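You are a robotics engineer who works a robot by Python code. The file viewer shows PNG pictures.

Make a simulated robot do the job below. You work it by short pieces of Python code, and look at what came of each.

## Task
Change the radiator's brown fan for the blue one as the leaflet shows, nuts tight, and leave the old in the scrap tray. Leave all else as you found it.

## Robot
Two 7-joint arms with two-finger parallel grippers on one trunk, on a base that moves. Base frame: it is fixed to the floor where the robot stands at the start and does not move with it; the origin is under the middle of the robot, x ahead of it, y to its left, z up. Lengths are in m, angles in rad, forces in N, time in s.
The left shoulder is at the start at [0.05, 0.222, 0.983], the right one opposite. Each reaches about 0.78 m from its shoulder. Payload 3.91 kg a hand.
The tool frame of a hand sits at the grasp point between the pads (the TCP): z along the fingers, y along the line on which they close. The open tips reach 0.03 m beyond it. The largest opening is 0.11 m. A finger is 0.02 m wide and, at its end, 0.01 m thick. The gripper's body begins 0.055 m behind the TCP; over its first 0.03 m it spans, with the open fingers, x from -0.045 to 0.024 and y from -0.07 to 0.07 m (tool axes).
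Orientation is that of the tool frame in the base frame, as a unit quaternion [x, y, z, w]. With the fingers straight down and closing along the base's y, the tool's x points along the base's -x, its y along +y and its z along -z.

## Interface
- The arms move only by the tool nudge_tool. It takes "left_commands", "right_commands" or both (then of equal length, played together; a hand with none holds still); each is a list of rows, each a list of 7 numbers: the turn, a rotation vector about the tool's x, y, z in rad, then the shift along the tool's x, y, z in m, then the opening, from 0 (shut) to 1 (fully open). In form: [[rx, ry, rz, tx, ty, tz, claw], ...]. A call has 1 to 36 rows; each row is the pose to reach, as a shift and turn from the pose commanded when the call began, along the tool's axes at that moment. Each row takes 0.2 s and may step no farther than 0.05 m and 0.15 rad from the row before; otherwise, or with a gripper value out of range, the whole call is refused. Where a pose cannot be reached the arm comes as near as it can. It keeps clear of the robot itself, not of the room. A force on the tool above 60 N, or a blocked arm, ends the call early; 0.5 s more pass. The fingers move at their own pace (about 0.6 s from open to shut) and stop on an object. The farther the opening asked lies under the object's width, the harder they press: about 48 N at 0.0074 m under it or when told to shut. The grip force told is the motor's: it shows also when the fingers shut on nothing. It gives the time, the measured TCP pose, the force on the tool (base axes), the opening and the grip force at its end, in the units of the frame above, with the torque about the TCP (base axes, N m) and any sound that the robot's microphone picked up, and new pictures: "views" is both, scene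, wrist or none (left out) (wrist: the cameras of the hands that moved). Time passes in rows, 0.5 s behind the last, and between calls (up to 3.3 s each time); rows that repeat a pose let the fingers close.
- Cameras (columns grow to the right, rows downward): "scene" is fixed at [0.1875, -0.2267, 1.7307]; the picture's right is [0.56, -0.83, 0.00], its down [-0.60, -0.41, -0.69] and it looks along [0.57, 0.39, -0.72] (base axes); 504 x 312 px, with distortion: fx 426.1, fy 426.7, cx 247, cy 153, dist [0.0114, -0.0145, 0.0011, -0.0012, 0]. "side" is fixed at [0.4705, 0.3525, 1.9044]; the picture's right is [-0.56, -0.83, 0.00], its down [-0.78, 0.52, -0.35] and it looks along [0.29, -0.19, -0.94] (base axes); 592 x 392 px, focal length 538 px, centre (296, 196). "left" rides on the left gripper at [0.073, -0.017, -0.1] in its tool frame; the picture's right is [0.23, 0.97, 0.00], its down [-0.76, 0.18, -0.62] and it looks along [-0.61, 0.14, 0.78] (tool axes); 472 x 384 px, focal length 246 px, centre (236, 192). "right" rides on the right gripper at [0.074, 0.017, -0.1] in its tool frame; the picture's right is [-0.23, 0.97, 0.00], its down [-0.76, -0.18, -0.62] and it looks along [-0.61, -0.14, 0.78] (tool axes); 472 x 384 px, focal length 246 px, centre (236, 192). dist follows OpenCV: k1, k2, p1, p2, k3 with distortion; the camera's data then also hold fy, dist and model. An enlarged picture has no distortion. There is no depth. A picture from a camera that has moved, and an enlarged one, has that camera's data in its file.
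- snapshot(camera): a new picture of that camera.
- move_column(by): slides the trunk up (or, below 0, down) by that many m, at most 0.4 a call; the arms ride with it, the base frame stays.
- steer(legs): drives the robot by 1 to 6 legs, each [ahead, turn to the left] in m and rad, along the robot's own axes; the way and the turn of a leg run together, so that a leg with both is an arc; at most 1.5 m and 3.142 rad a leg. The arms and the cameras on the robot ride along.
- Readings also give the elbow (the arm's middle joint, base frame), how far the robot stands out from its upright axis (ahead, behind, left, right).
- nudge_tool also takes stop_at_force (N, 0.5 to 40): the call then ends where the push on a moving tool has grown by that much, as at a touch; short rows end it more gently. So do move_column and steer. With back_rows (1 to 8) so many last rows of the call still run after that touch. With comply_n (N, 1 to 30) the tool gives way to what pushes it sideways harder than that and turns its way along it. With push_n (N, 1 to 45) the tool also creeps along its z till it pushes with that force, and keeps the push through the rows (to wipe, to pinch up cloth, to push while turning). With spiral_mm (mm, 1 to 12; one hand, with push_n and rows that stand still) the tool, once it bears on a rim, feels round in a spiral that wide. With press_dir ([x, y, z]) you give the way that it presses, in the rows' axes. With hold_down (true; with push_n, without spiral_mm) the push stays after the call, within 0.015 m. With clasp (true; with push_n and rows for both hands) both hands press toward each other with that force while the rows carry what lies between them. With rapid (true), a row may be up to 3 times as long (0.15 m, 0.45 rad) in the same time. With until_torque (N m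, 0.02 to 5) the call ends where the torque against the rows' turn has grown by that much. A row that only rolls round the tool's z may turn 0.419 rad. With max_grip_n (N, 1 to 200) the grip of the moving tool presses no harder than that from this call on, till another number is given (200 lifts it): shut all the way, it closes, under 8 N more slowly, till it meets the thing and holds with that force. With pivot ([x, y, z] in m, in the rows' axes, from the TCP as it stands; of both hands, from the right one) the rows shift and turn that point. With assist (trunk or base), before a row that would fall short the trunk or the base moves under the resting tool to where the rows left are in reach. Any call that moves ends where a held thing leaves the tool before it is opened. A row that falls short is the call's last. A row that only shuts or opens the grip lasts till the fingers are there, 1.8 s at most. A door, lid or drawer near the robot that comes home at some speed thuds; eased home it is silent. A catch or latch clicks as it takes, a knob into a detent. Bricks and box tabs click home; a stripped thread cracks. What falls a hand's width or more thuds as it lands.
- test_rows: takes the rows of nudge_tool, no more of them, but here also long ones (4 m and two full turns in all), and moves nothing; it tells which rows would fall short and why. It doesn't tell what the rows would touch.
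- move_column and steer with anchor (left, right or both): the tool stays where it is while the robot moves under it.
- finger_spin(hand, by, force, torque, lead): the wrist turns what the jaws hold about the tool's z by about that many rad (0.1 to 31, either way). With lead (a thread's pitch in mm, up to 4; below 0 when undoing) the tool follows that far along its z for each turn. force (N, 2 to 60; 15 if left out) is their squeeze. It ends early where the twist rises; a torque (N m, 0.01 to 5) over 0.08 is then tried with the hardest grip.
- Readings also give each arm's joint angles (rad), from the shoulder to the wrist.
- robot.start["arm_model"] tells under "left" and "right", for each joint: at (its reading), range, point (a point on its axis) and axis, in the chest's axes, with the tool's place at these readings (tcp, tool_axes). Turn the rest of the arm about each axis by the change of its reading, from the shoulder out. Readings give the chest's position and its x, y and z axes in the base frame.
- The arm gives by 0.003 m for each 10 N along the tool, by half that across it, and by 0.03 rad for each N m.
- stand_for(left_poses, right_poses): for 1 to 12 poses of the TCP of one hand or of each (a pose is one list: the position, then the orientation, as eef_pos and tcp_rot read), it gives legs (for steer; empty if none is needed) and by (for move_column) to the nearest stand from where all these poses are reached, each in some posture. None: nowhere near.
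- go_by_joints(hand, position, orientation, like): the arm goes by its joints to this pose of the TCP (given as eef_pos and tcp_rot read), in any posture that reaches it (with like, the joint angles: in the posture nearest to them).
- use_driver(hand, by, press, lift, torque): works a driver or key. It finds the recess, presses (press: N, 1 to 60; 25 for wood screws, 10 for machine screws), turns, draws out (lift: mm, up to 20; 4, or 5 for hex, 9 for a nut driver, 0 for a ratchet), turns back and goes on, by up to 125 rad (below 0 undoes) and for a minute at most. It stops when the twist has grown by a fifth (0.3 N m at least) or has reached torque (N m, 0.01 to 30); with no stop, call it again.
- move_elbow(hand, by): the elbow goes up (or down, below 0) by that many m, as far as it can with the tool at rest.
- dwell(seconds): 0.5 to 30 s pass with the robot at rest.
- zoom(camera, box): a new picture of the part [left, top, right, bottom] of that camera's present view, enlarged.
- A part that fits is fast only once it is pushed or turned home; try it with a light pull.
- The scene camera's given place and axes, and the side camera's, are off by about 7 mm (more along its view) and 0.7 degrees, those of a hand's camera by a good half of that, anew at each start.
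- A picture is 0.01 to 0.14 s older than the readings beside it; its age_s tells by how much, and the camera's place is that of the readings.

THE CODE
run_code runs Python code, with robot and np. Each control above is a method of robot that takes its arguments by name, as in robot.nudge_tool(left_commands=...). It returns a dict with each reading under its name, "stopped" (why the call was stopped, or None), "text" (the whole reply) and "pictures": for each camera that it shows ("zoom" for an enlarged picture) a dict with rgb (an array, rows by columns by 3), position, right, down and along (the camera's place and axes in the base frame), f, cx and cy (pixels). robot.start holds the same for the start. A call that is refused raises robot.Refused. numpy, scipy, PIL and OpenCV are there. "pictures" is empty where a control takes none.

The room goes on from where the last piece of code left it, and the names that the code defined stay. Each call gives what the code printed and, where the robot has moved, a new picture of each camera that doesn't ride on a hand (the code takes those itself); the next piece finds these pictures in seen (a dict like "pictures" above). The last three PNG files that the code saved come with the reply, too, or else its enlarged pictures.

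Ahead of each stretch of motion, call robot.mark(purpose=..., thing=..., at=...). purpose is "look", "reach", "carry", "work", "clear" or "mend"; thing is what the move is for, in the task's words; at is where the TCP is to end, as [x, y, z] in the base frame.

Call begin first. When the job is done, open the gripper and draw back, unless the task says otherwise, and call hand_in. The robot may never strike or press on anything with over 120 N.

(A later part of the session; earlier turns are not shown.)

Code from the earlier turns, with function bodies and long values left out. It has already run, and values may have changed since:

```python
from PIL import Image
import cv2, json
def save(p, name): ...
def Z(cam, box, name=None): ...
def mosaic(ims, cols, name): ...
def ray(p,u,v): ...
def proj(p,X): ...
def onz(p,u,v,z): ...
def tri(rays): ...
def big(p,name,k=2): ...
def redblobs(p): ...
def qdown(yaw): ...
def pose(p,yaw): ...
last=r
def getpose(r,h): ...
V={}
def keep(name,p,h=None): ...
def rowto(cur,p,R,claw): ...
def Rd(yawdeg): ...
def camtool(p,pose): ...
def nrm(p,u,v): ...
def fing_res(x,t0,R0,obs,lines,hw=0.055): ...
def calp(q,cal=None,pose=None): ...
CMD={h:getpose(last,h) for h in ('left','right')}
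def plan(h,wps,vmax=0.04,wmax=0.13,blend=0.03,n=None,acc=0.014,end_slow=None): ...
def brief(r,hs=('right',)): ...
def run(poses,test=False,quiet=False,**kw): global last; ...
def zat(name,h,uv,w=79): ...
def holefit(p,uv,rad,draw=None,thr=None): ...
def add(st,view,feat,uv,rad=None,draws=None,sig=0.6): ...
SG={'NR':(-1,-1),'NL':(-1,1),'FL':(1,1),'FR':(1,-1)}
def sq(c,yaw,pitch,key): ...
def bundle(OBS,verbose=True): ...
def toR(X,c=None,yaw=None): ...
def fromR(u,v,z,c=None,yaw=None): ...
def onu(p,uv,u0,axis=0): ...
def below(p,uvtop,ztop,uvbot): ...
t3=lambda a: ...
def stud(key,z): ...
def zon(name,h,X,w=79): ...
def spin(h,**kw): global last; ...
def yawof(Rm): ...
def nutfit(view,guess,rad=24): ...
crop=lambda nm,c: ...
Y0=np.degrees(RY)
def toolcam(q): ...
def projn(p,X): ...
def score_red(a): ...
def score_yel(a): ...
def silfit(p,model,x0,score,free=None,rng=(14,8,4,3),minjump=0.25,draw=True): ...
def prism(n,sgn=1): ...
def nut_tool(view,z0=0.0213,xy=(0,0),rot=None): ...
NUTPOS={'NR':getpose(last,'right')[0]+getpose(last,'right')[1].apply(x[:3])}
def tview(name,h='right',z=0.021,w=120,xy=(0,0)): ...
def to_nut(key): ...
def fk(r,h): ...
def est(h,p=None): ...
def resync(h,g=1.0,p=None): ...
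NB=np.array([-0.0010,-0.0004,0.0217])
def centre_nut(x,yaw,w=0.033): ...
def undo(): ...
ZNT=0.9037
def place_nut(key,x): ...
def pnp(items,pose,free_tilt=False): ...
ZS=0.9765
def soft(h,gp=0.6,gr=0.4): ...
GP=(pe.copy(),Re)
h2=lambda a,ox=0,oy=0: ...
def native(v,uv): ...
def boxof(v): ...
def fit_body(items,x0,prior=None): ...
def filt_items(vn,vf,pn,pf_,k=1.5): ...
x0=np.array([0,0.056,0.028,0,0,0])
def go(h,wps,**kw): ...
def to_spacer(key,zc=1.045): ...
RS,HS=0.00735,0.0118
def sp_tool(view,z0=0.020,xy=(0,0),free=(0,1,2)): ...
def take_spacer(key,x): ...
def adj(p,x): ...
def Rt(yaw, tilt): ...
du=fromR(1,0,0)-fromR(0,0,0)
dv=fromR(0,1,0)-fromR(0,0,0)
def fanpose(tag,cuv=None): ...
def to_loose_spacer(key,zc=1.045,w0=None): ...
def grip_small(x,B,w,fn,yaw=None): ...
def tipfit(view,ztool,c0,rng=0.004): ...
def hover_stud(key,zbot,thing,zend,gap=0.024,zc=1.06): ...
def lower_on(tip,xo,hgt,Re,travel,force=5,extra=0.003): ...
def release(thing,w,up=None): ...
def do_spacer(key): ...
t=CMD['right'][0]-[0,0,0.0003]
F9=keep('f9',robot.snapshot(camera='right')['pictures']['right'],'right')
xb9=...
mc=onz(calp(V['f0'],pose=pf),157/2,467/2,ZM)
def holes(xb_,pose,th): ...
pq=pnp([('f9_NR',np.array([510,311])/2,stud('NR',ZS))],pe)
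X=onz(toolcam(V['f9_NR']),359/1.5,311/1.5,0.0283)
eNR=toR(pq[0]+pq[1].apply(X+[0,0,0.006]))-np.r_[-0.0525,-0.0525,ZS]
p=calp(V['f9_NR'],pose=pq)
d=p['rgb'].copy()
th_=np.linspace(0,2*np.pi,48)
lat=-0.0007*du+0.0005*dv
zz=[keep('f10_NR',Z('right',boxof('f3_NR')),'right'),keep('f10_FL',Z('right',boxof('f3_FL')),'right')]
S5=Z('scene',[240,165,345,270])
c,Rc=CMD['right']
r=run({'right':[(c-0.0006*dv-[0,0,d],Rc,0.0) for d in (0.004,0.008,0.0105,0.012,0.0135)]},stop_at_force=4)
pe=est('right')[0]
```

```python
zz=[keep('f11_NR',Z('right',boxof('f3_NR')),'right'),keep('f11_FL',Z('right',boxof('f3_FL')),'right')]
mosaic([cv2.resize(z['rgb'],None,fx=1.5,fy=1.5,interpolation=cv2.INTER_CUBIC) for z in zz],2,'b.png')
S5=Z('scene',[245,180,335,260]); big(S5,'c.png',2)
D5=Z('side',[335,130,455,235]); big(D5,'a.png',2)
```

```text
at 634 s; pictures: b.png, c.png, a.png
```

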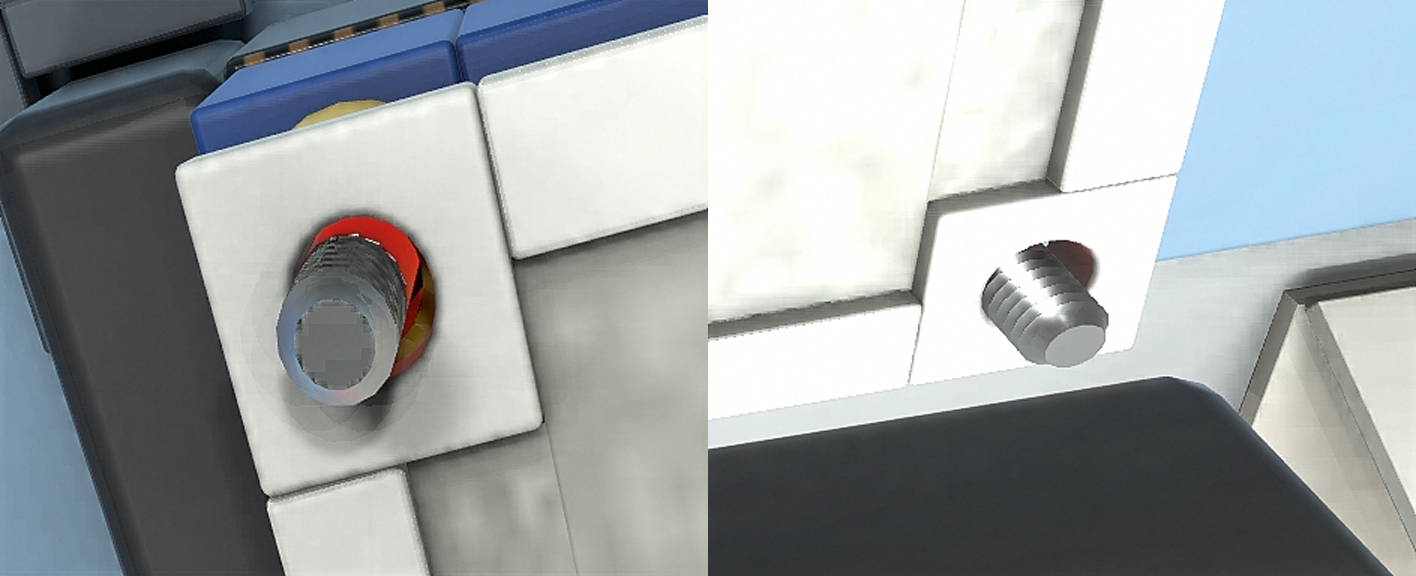

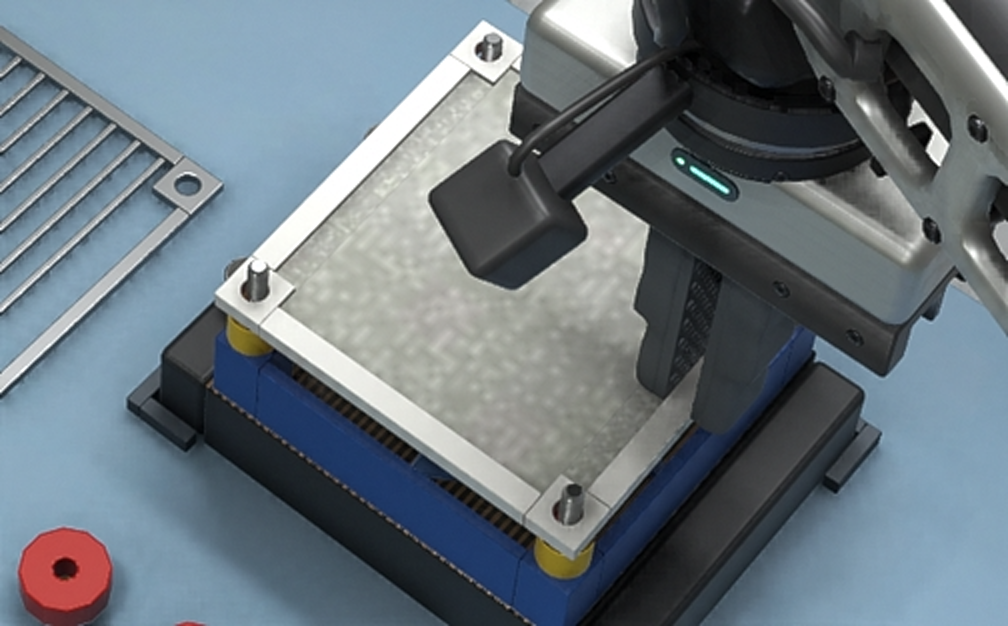

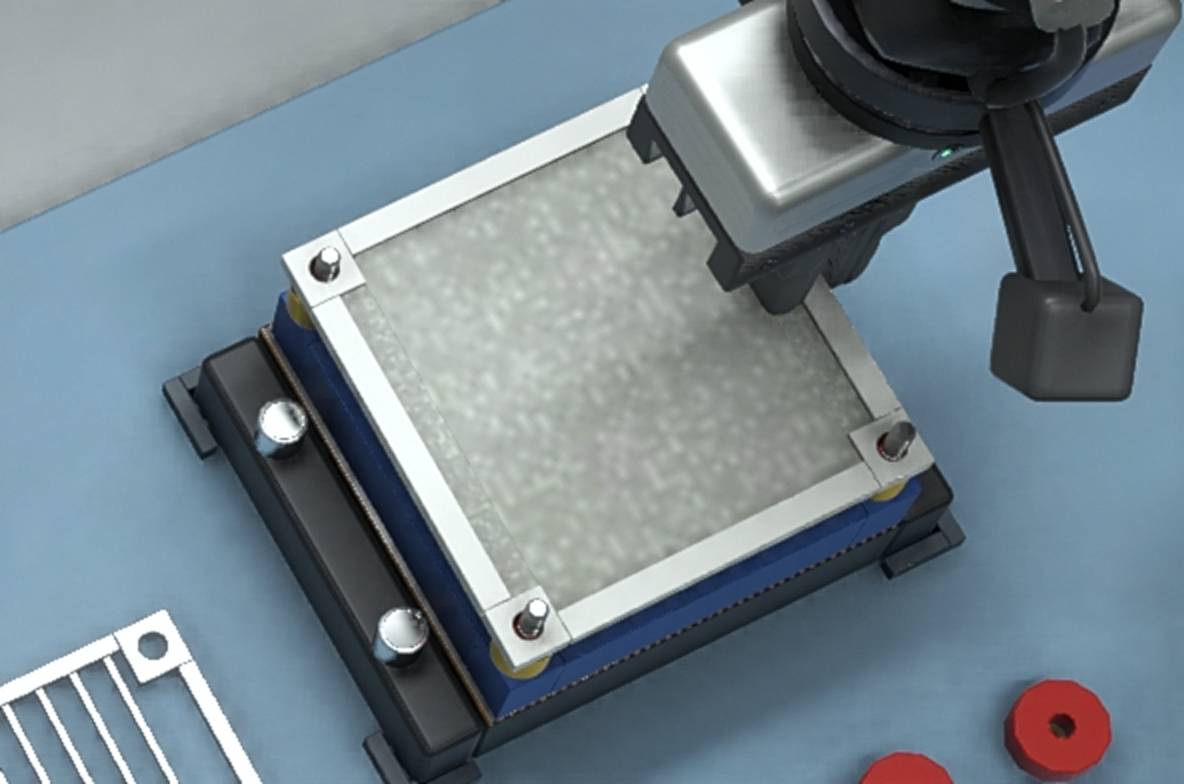

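```python
pe=est('right')
pq=pnp([('f11_NR',np.array([334,344])/1.5,stud('NR',ZS)),('f11_FL',np.array([1075-708,346])/1.5,stud('FL',ZS))],pe); print(toR(pq[0]),(pq[1]*Rd(Y0).inv()).as_rotvec())
xb11=fit_body(filt_items('f11_NR','f11_FL',[(174,168),(477,86),(544,426),(269,497)],[(1177-708,173),(909-708,384),(1060-708,192)]),x0)
e=holes(xb11,pq,0.006)
print('reference, when it lay seated:')
pr2=pnp([('f0_NR',np.array([471,420])/2,stud('NR',ZS)),('f0_FL',np.array([795,674])/3,stud('FL',ZS))],V['f0_NR']['pose'])
for v,uv,kk,z in (('f11_NR',(365,301),'NR',0.967),('f11_FL',(1040-708,283),'FL',0.970)):
    for zz_ in (z-0.001,z,z+0.001): print(kk,zz_,np.round((toR(onz(calp(V[v],pose=pq),uv[0]/1.5,uv[1]/1.5,zz_))[:2]-np.array(SG[kk])*0.0525)*1000,2))
```

```text
pnp shift mm [ 0.05 -0.47  0.37] rot [-0.0001  0.0001  0.0009] res [-0.   0.1  0.1 -0.1]
[-0.0004 -0.0554  0.9983] [ 0.0029 -0.0015  0.0018]
body mm [ 0.1 56.3 29.7] deg [ 0.99 -2.34  0.01] res [ 1.2  0.2 -1.1 -0.6  1.  -0.  -1.2  0.3  0.2  0.1  1.9 -1.9 -1.9  1.9]
NR [ -0.16   0.79 -15.18]
NL [ -0.28   0.78 -16.68]
FL [ -0.37   0.97 -12.28]
FR [ -0.25   0.98 -10.78]
reference, when it lay seated:
pnp shift mm [-0.29 -0.17  0.31] rot [-0.0001  0.0002  0.0014] res [-0.1  0.1  0.1 -0.1]
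NR 0.966 [0.   0.93]
NR 0.967 [-0.13  1.03]
NR 0.968 [-0.27  1.13]
FL 0.969 [0.52 1.72]
FL 0.97 [-0.44  0.99]
FL 0.971 [-1.4   0.27]
at 634 s; pictures: none, as the robot has not moved
```

```python
c,Rc=CMD['right']; lat=-0.0011*dv+0.0002*du
r=run({'right':[(c+lat-[0,0,d],Rc,0.0) for d in (-0.0003,0.001,0.003,0.0045,0.006,0.007)]},stop_at_force=4)
pe=est('right')[0]; print(pe)
if r['stopped']: CMD['right']=(np.r_[(c+lat)[:2],pe[2]],Rc)
zz=[keep('f12_NR',Z('right',boxof('f3_NR')),'right'),keep('f12_FL',Z('right',boxof('f3_FL')),'right')]
mosaic([cv2.resize(z['rgb'],None,fx=1.5,fy=1.5,interpolation=cv2.INTER_CUBIC) for z in zz],2,'b.png')
S5=Z('scene',[245,180,335,260]); big(S5,'c.png',2)
```

```text
right t 636.3 pos [ 0.6832 -0.0784  0.9923] err mm [0. 0. 0.] rot [0. 0. 0.] F [-0.4, 1.1, 1.0] M [0.02, 0.03, -0.02] w 0.0066 gf 39.4 j7 -1.962
    ["right joints allow a turn about the tool's z of: [4.887, -1.047]", 'stops so far: 1', "stopped in row 6 (right hand): the force on the tool changed by as much as was asked; the commanded pose now lies on the row's line, as far along as the tool got"]
[ 0.6826 -0.0787  0.9923]
at 636 s; pictures: scene, side, b.png, c.png
```

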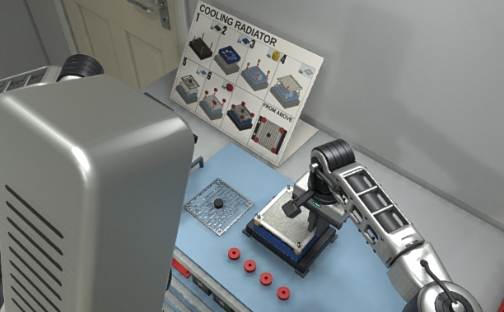

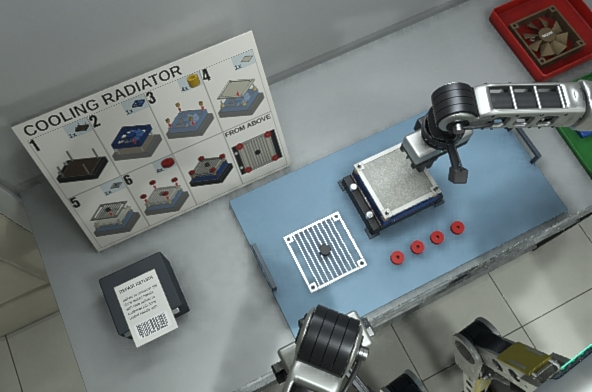

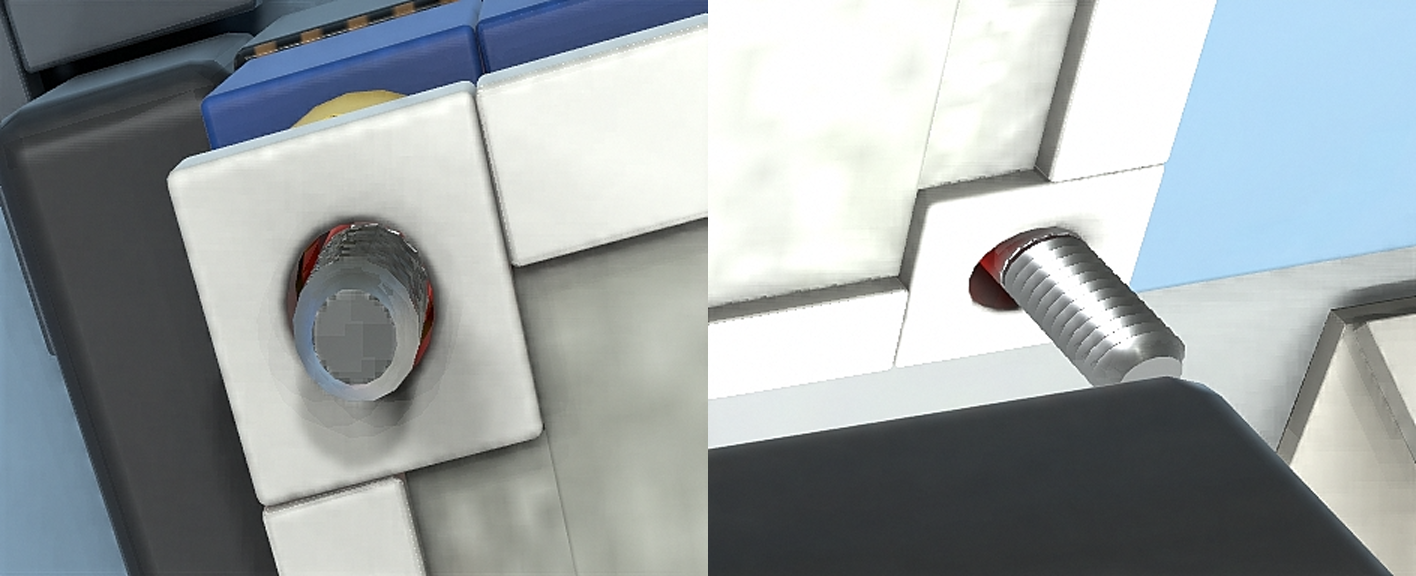

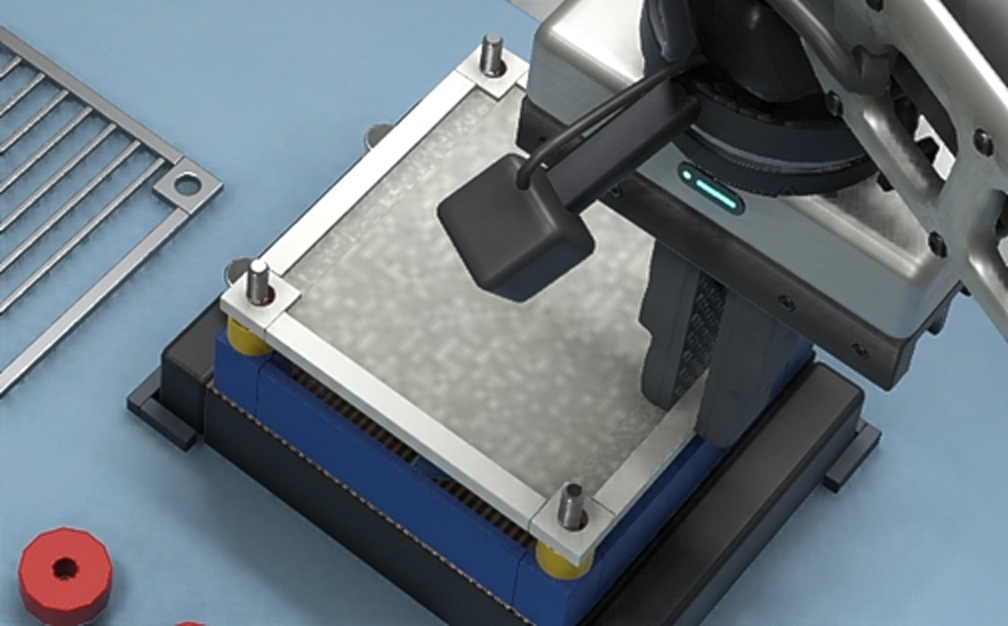

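```python
release('filter',0.016,up=0.001)
c=CMD['right'][0]; t=GP[0]+[0,0,0.0005]
robot.mark(purpose='reach',thing='grille',at=list(t))
go('right',[([c[0],c[1],1.045],None,0.02),([t[0],t[1],1.035],Rd(Y0),0.036),(t,Rd(Y0),0.036)],end_slow=0.007)
zz=[keep('g5_NR',Z('right',boxof('g4_NR')),'right'),keep('g5_NL',Z('right',boxof('g4_NL')),'right'),tview('g5_k')]
mosaic([z['rgb'] for z in zz]+[V[k]['rgb'] for k in ('g4_NR','g4_NL','g4_k')],3,'a.png')
```

```text
right t 636.9 pos [ 0.683  -0.0784  0.9924] err mm [ 0.8  1.1 -0.9] rot [-0.006 -0.002 -0.001] F [0.2, 1.0, 1.0] M [0.01, 0.01, 0.04] w 0.0156 gf 0.0 j7 -1.957
    ["right joints allow a turn about the tool's z of: [4.887, -1.047]", 'stops so far: 1']
right t 640.1 pos [0.6615 0.1568 0.9272] err mm [ 0.1 -1.1  1.6] rot [-0.    -0.002 -0.001] F [-0.1, 0.6, 0.5] M [0.02, 0.02, 0.02] w 0.0361 gf 0.2 j7 -1.937
    ["right joints allow a turn about the tool's z of: [4.887, -1.047]", 'stops so far: 1']
at 640 s; pictures: scene, side, a.png
```

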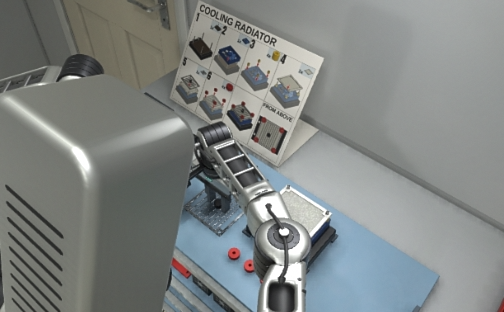

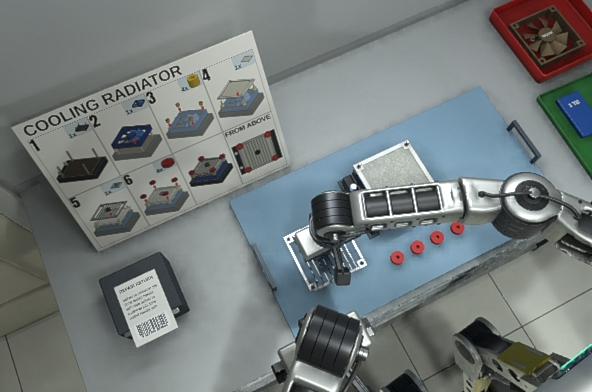

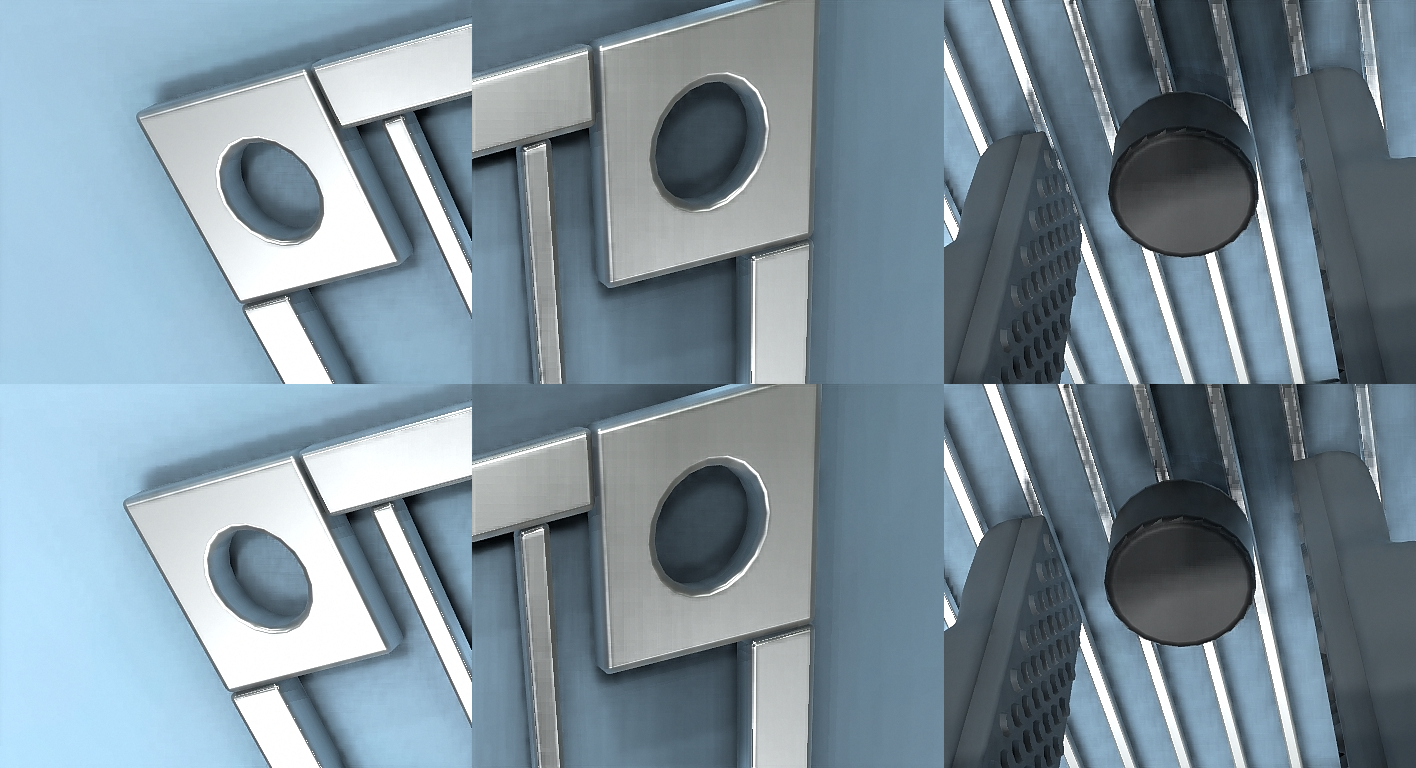

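```python
soft('right',0.6,0.3); c,Rc=CMD['right']; t=c+Rc.apply([0,0.0004,0.0013])
run({'right':[(t,Rc,0.030/0.11),(t,Rc,0.0)]},max_grip_n=35)
assert last['right_gripper_width']>0.018
th=fromR(-0.0005,0.0003,ZS+0.003+0.0327+0.007)
robot.mark(purpose='carry',thing='grille',at=list(fromR(0,0,0.9995)))
go('right',[([t[0],t[1],1.05],None,0.0),(th+[0,0,0.028],Rd(Y0),0.0),(th,Rd(Y0),0.0)],end_slow=0.006,acc=0.01,blend=0.02,vmax=0.032)
G6=keep('g6',robot.snapshot(camera='right')['pictures']['right'],'right')
zz=[keep('g6_NR',Z('right',boxof('g4_NR')),'right'),keep('g6_NL',Z('right',boxof('g4_NL')),'right'),zat('g6_FL','right',(318,190))]
mosaic([cv2.resize(z['rgb'],None,fx=2,fy=2,interpolation=cv2.INTER_CUBIC) for z in zz+[G6]],2,'b.png')
```

```text
right t 641.5 pos [0.6613 0.1572 0.9268] err mm [-0.2 -1.   1.7] rot [ 0.    -0.001 -0.001] F [0.3, 1.2, 0.4] M [-0.02, -0.02, 0.03] w 0.021 gf 28.6 j7 -1.937
    ["right joints allow a turn about the tool's z of: [4.887, -1.047]", 'stops so far: 1']
right t 644.9 pos [ 0.6887 -0.0239  1.0187] err mm [-0.1 -1.8 -0.5] rot [-0.    -0.002 -0.001] F [0.4, 0.3, -0.4] M [-0.02, 0.0, 0.02] w 0.021 gf 28.2 j7 -1.936
    ["right joints allow a turn about the tool's z of: [5.236, -1.047]", 'stops so far: 1']
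at 645 s; pictures: scene, side, b.png
```

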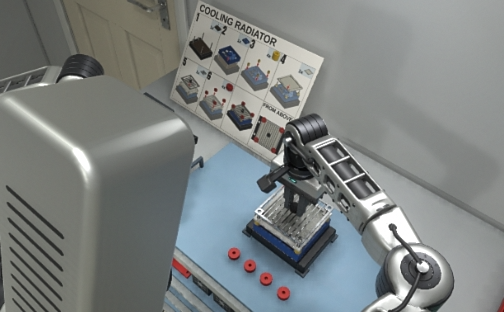

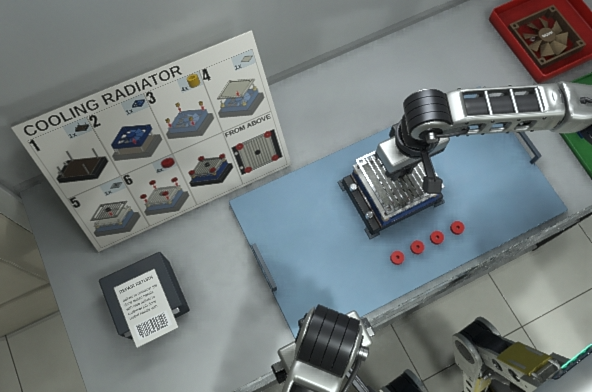

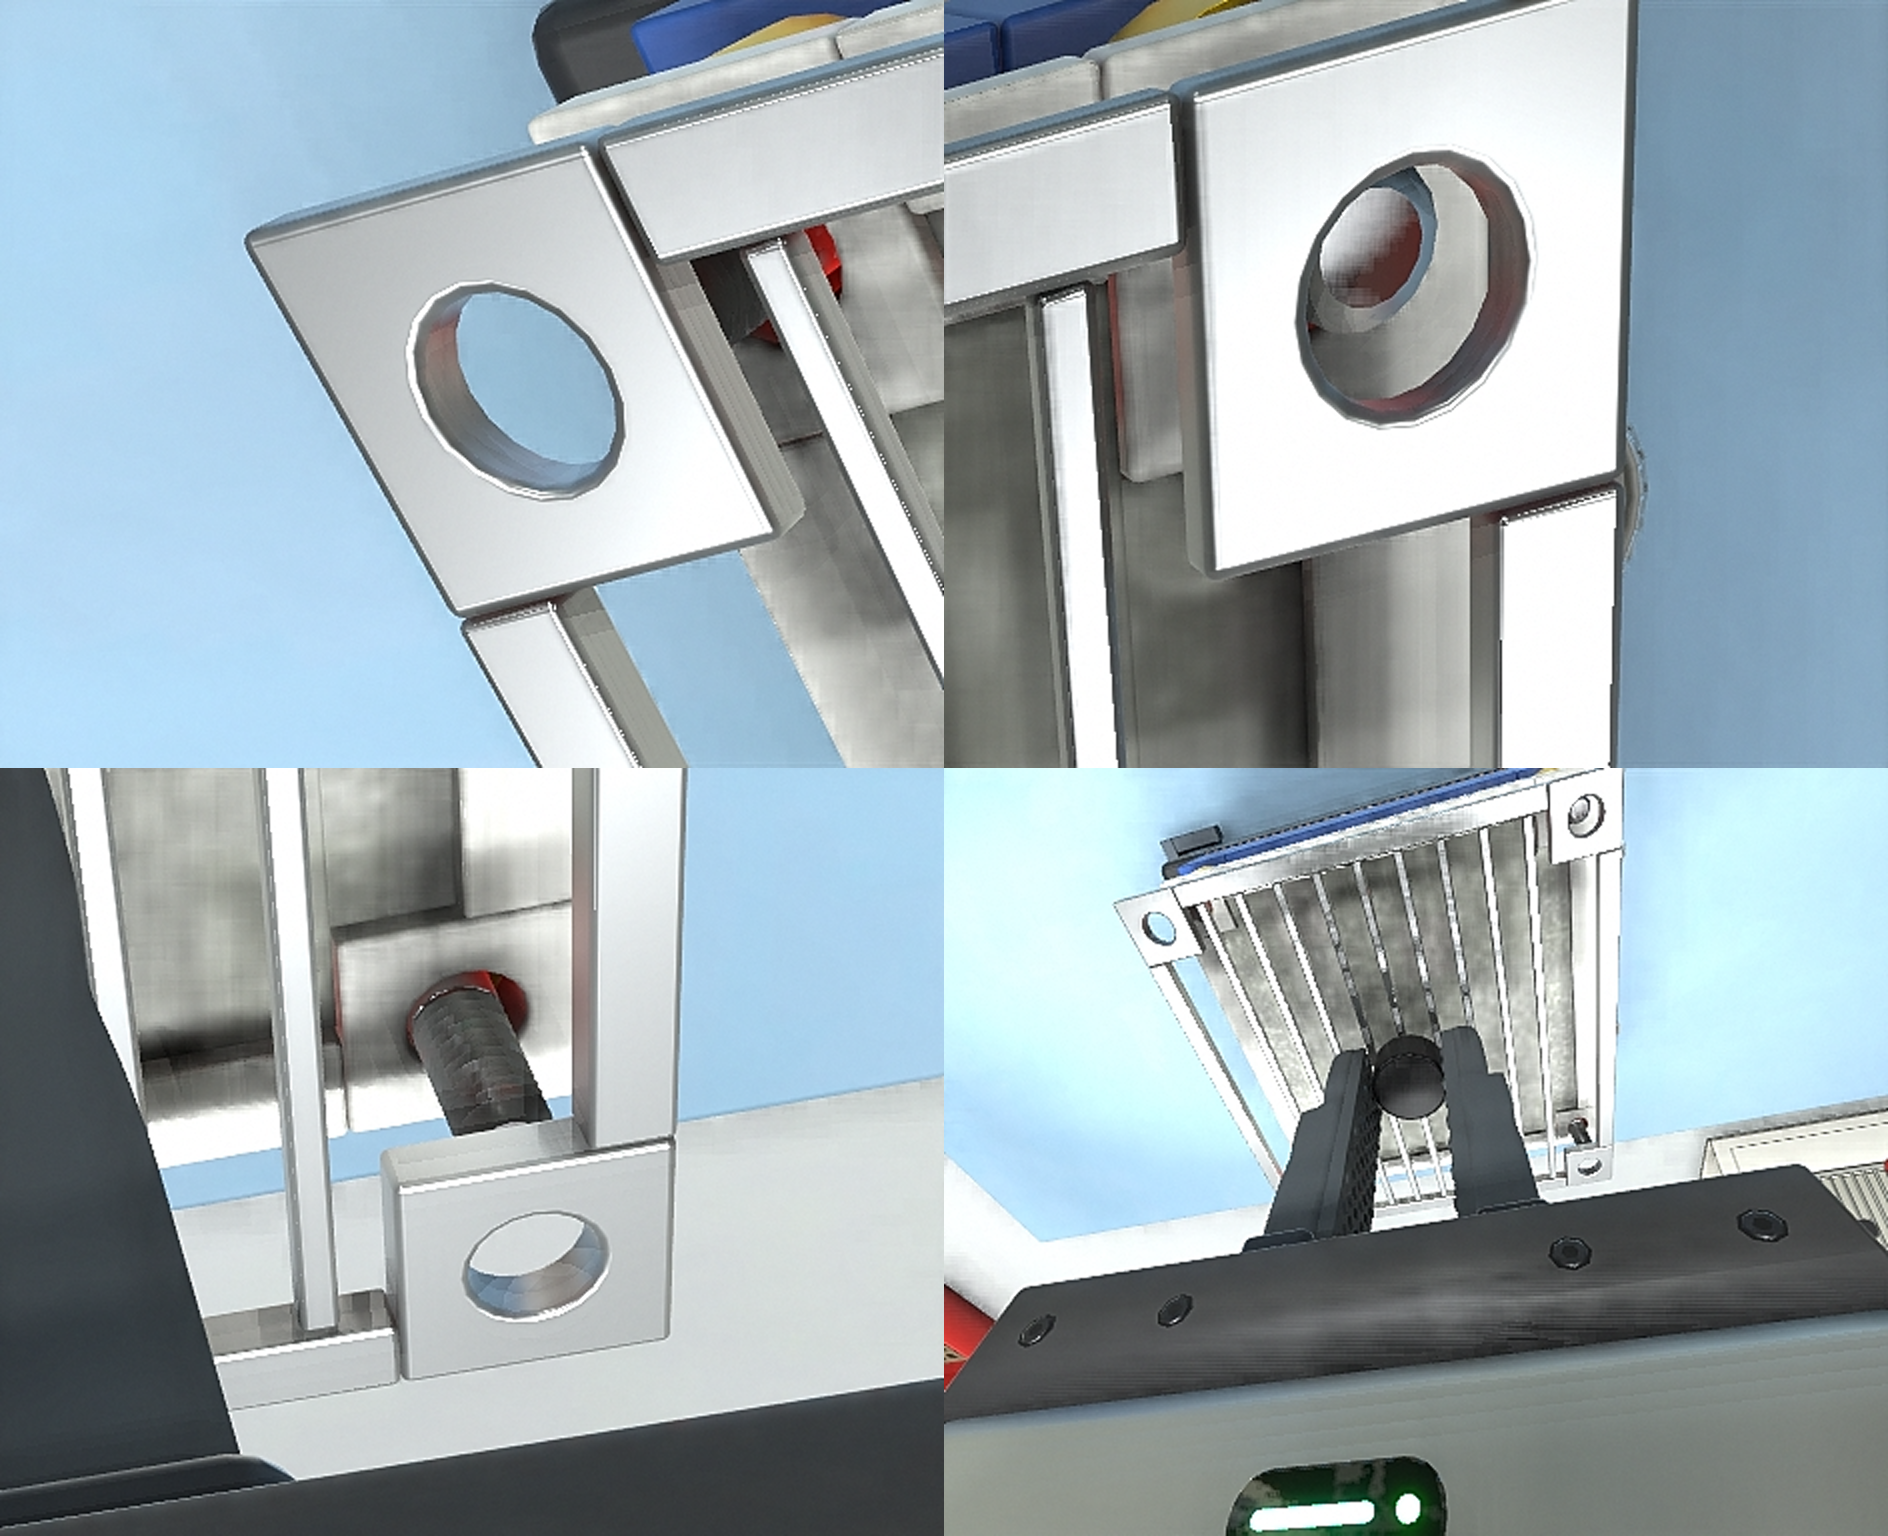

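```python
pe=est('right')
pq=pnp([('g6_NL',np.array([1370-944,247])/2,stud('NL',ZS))],pe); print(toR(pq[0]),(pq[1]*Rd(Y0).inv()).as_rotvec())
Hs=[('g6_NR',np.array([516,390])/2,(-0.0525,-0.0525,0)),('g6_NL',np.array([1416-944,288])/2,(-0.0525,0.0525,0)),('g6_FL',np.array([536,1266-768])/2,(0.0525,0.0525,0))]
xg=fit_body(Hs,np.array([0,0,0.033,0,0,0]),prior=np.array([1,1,1,0.01,0.01,1]))
e=holes(xg,pq,0.003)
p=calp(V['g6_FL'],pose=pq); d=p['rgb'].copy()
for r_,z_ in ((0.003,0.9645),(0.003,0.97),(0.003,0.9756)):
    q=projn(p,stud('FL',z_)+np.stack([r_*np.cos(th_),r_*np.sin(th_),0*th_],-1)); cv2.polylines(d,[np.round((q-0.5)*16).astype(np.int32)],True,(0,255,0),1,cv2.LINE_AA,4)
Image.fromarray(cv2.resize(d,None,fx=2,fy=2,interpolation=cv2.INTER_CUBIC)).save('a.png')
```

```text
pnp shift mm [-0.55  0.63  0.06] rot [0. 0. 0.] res [ 0. -0.]
[-0.0008 -0.0009  1.0191] [-0.0009 -0.0024 -0.0018]
body mm [-0.9 -0.2 32.1] deg [0.06 0.12 0.03] res [-0.  -0.1 -0.   0.1  0.1 -0.  -0.  -0.  -0.   0.1  0.2  0. ]
NR [ 0.05 -1.    7.57]
NL [ 0.3  -1.    7.39]
FL [ 0.3  -1.25  7.43]
FR [ 0.05 -1.25  7.61]
at 645 s; pictures: a.png
```

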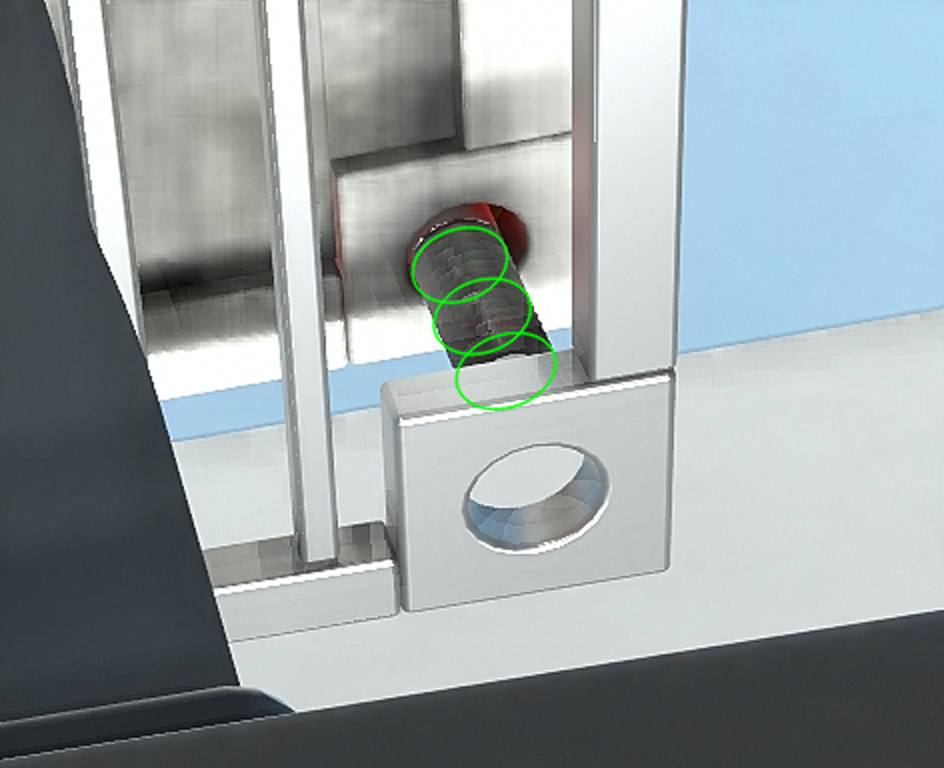

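```python
c,Rc=CMD['right']; lat=0.0008*dv-0.0002*du
r=run({'right':[(c+lat*min(1,d/0.004)-[0,0,d],Rc,0.0) for d in (0.003,0.006,0.009,0.013,0.017,0.0195,0.021,0.0225)]},stop_at_force=5)
pe=est('right')[0]; print(pe)
if r['stopped']: CMD['right']=(np.r_[(c+lat)[:2],pe[2]],Rc)
zz=[keep('g7_NR',Z('right',boxof('g4_NR')),'right'),keep('g7_NL',Z('right',boxof('g4_NL')),'right'),keep('g7_FL',Z('right',boxof('g6_FL')),'right')]
mosaic([z['rgb'] for z in zz]+[V[k]['rgb'] for k in ('g1_NR','g1_NL','g0_FL')],3,'b.png')
```

```text
right t 647.3 pos [ 0.6877 -0.0223  0.9988] err mm [0. 0. 0.] rot [0. 0. 0.] F [0.0, -0.4, -0.2] M [-0.02, 0.02, -0.01] w 0.021 gf 28.4 j7 -1.929
    ["right joints allow a turn about the tool's z of: [4.887, -1.047]", 'stops so far: 1', "stopped in row 8 (right hand): the force on the tool changed by as much as was asked; the commanded pose now lies on the row's line, as far along as the tool got"]
[ 0.6882 -0.0221  0.9987]
at 647 s; pictures: scene, side, b.png
```

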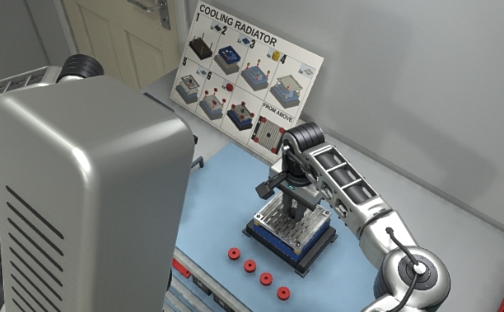

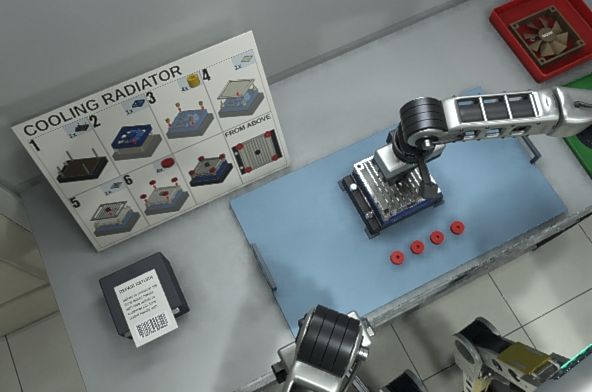

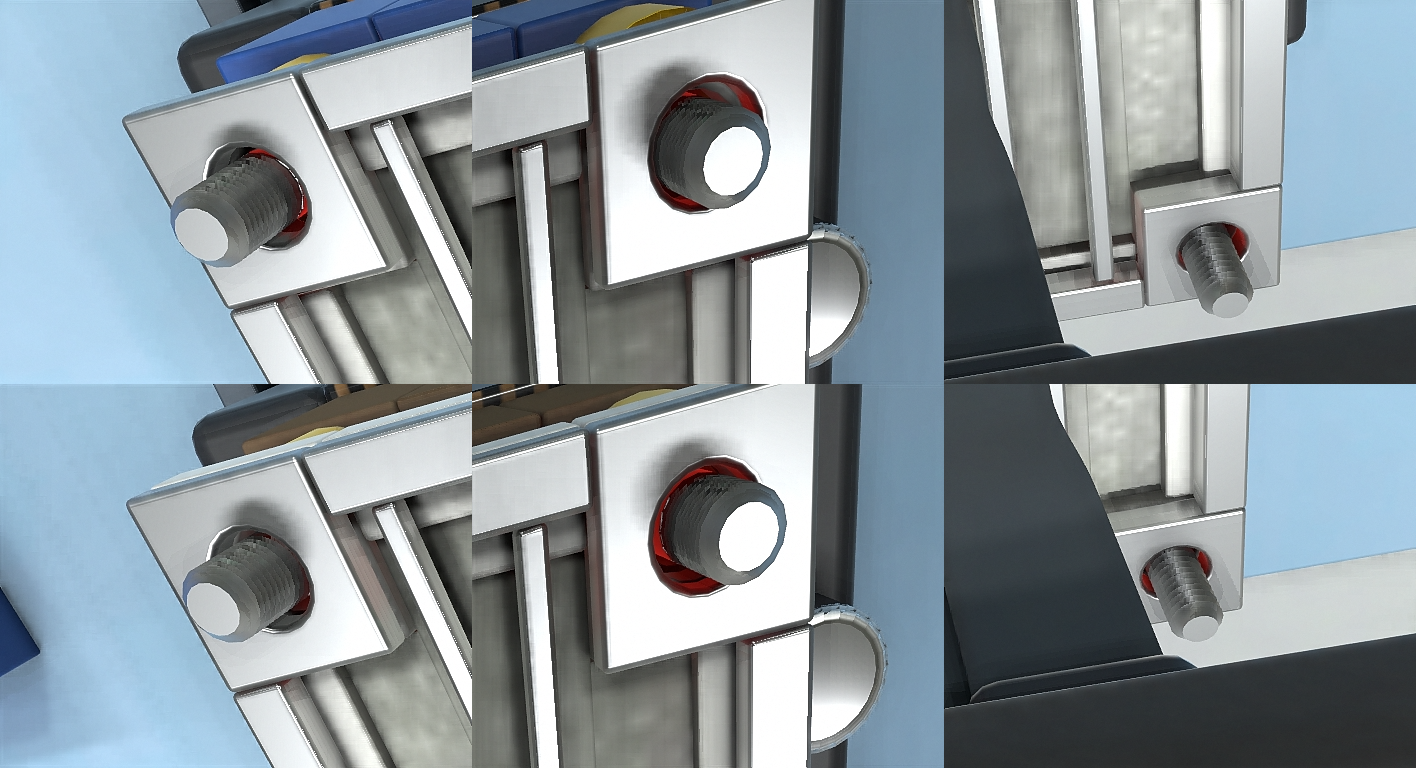

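```python
def to_loose_nut(key,zc=1.045):
    c=CMD['right'][0]; t=np.r_[NUTPOS[key][:2],ZNT]-Rd(Y0).apply([0,0,NB[2]])
    robot.mark(purpose='reach',thing='nut',at=list(t))
    go('right',[([c[0],c[1],zc],None,0.038),([t[0],t[1],1.025],Rd(Y0),0.036),(t,Rd(Y0),0.036)],end_slow=0.007)
    tview('n'); return nut_tool('n')
release('grille',0.036,up=0.0005)
x,d0=to_loose_nut('NL'); assert np.linalg.norm(x[:3]-NB)<0.005
grip_small(x,NB,0.032,20); assert 0.023<last['right_gripper_width']<0.027
tip,d,conf,Re=hover_stud('NL',0.0357,'nut',1.006,gap=0.034,zc=1.062)
tview('n'); xs,d2=nut_tool('n')
mosaic([d0,d,d2],3,'b.png')
```

```text
right t 647.9 pos [ 0.6877 -0.0223  0.9988] err mm [-1.  -1.  -0.4] rot [-0.002 -0.002 -0.001] F [0.3, -0.2, 0.3] M [0.02, -0.01, 0.0] w 0.036 gf 0.0 j7 -1.929
    ["right joints allow a turn about the tool's z of: [4.887, -1.047]", 'stops so far: 1']
right t 650.7 pos [0.5738 0.0528 0.9259] err mm [0.8 0.4 0.5] rot [0.006 0.002 0.003] F [-0.6, 0.4, -0.5] M [-0.01, -0.01, 0.01] w 0.036 gf 0.1 j7 -1.497
    ["right joints allow a turn about the tool's z of: [4.538, -1.396]", 'stops so far: 1']
n nut in tool mm [-0.9 -1.3 22.1] flat off deg 0.7 (94, 0.21)
right t 651.8 pos [0.5746 0.0513 0.926 ] err mm [ 1.5 -0.6  0.8] rot [-0.002 -0.004 -0.005] F [0.3, -1.0, 1.0] M [0.03, -0.01, 0.05] w 0.0251 gf 18.3 j7 -1.485
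    ["right joints allow a turn about the tool's z of: [4.538, -1.396]", 'stops so far: 1']
right t 654.2 pos [0.6429 0.0357 1.0469] err mm [-0.6 -0.3  0.7] rot [-0.004  0.002 -0.003] F [-0.5, -1.0, 0.2] M [0.04, 0.01, 0.05] w 0.0251 gf 18.3 j7 -1.759
    ["right joints allow a turn about the tool's z of: [4.887, -1.222]", 'stops so far: 1']
tip in tool mm [-0.6  0.3 70.4] score 14.92 9.99
n nut in tool mm [-0.5 -0.4 22.2] flat off deg 0.8 (72, 0.08)
at 654 s; pictures: scene, side, b.png
```

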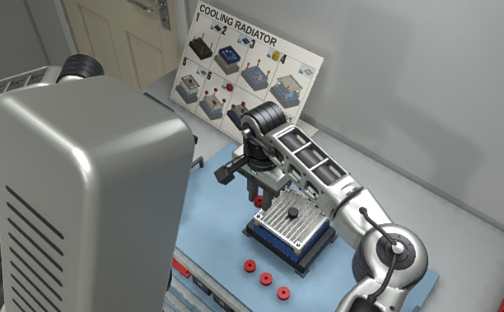

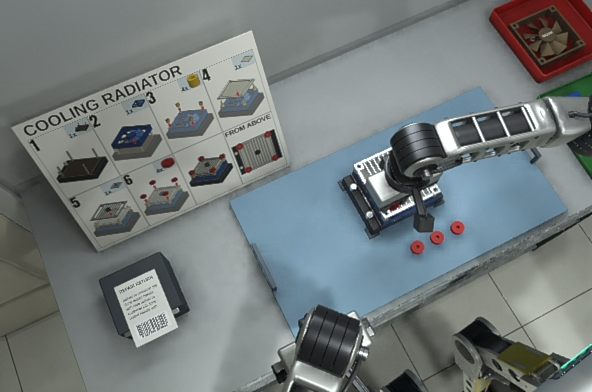

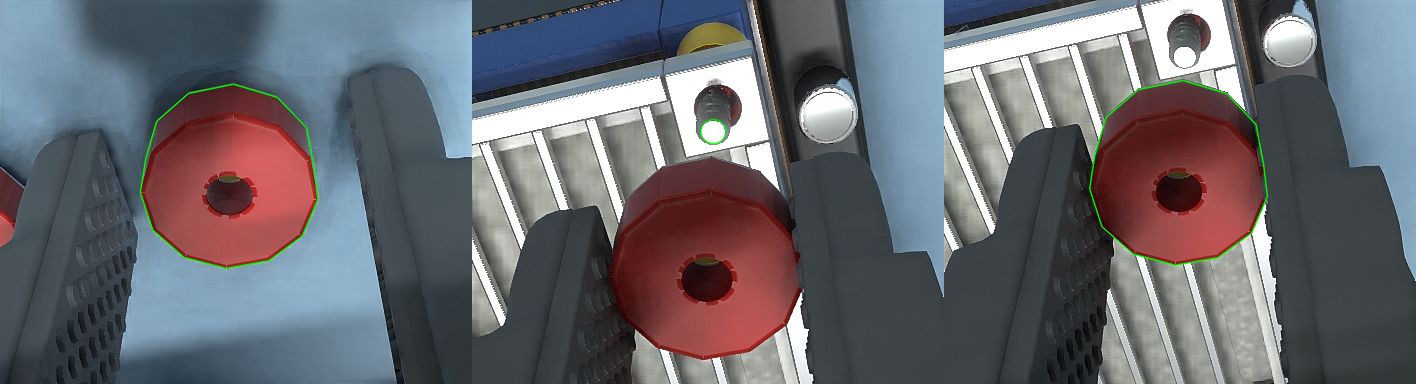

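```python
short=lower_on(tip,xs,0.014,Re,0.0064,force=4,extra=0.003)
a=tview('n'); x,d=nut_tool('n'); big(a,'a.png',2); print('nut top z',est('right')[0][2]-x[2])
```

```text
lateral mm [0.09 0.63 0.  ] gap 34.2
right t 656.8 pos [0.6432 0.037  1.0062] err mm [0. 0. 0.] rot [0. 0. 0.] F [0.8, 0.2, 0.2] M [0.0, -0.07, 0.0] w 0.0251 gf 17.7 j7 -1.747
    ["right joints allow a turn about the tool's z of: [4.712, -1.222]", 'stops so far: 1', "stopped in row 10 (right hand): the force on the tool changed by as much as was asked; the commanded pose now lies on the row's line, as far along as the tool got"]
short of seat mm 0.0
n nut in tool mm [-0.5 -0.4 22. ] flat off deg 0.8 (77, 0.16)
nut top z 0.9840134204838241
at 657 s; pictures: scene, side, a.png
```

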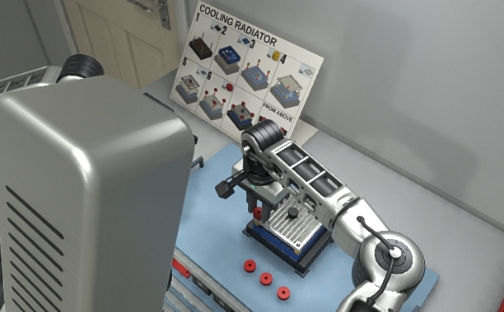

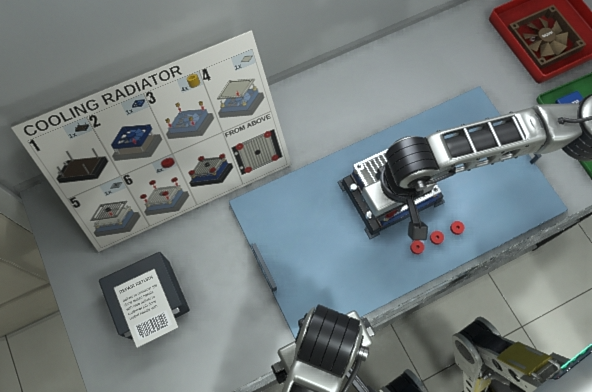

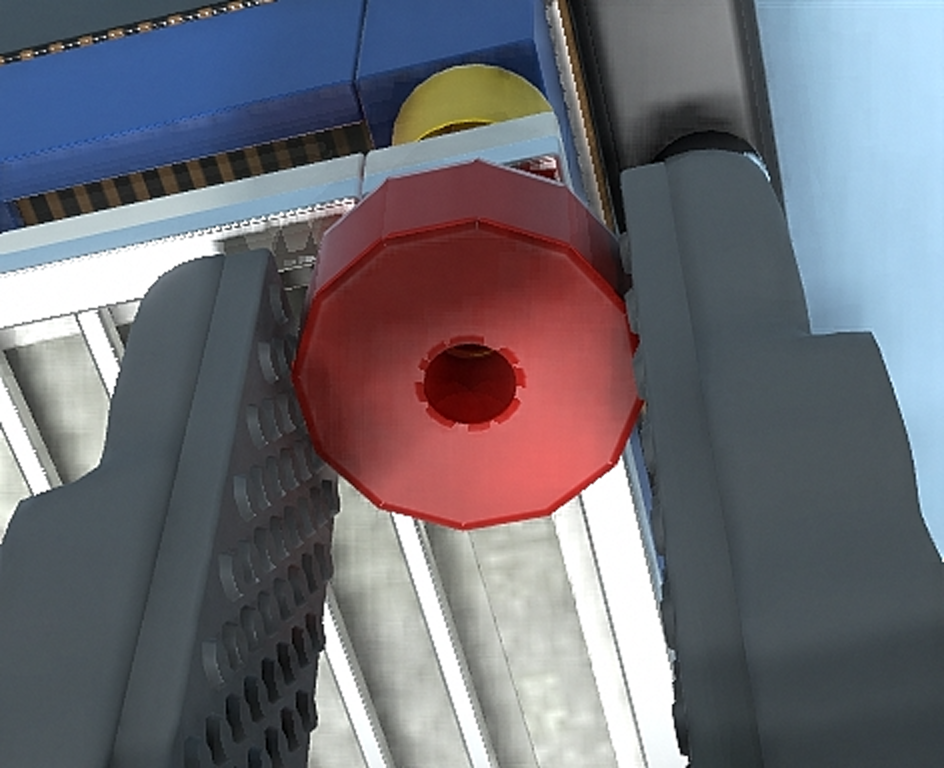

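```python
robot.mark(purpose='work',thing='nut',at=list(CMD['right'][0]-[0,0,0.0032]))
r=spin('right',by=31,force=20,lead=0.8,torque=0.25)
a=tview('n'); x,d=nut_tool('n'); big(a,'a.png',2); print('nut top z',est('right')[0][2]-x[2], r['stopped'])
```

```text
moved mm [-0.9  0.7 -1.8] yaw 103.2
right t 723.9 pos [0.6421 0.0372 1.0043] err mm [0. 0. 0.] rot [0. 0. 0.] F [-1.0, -0.7, 0.1] M [0.0, -0.06, -0.03] w 0.0394 gf 0.1 j7 2.623
    ['stops so far: 1', 'fingers rolled: 23.213', 'strokes: 8', 'right_mean force: [0.25, -0.02, -0.13]']
n nut in tool mm [-0.8 -0.4 24.3] flat off deg 0.9 (87, 0.23)
nut top z 0.9796329670573497 None
at 724 s; pictures: scene, side, a.png
```

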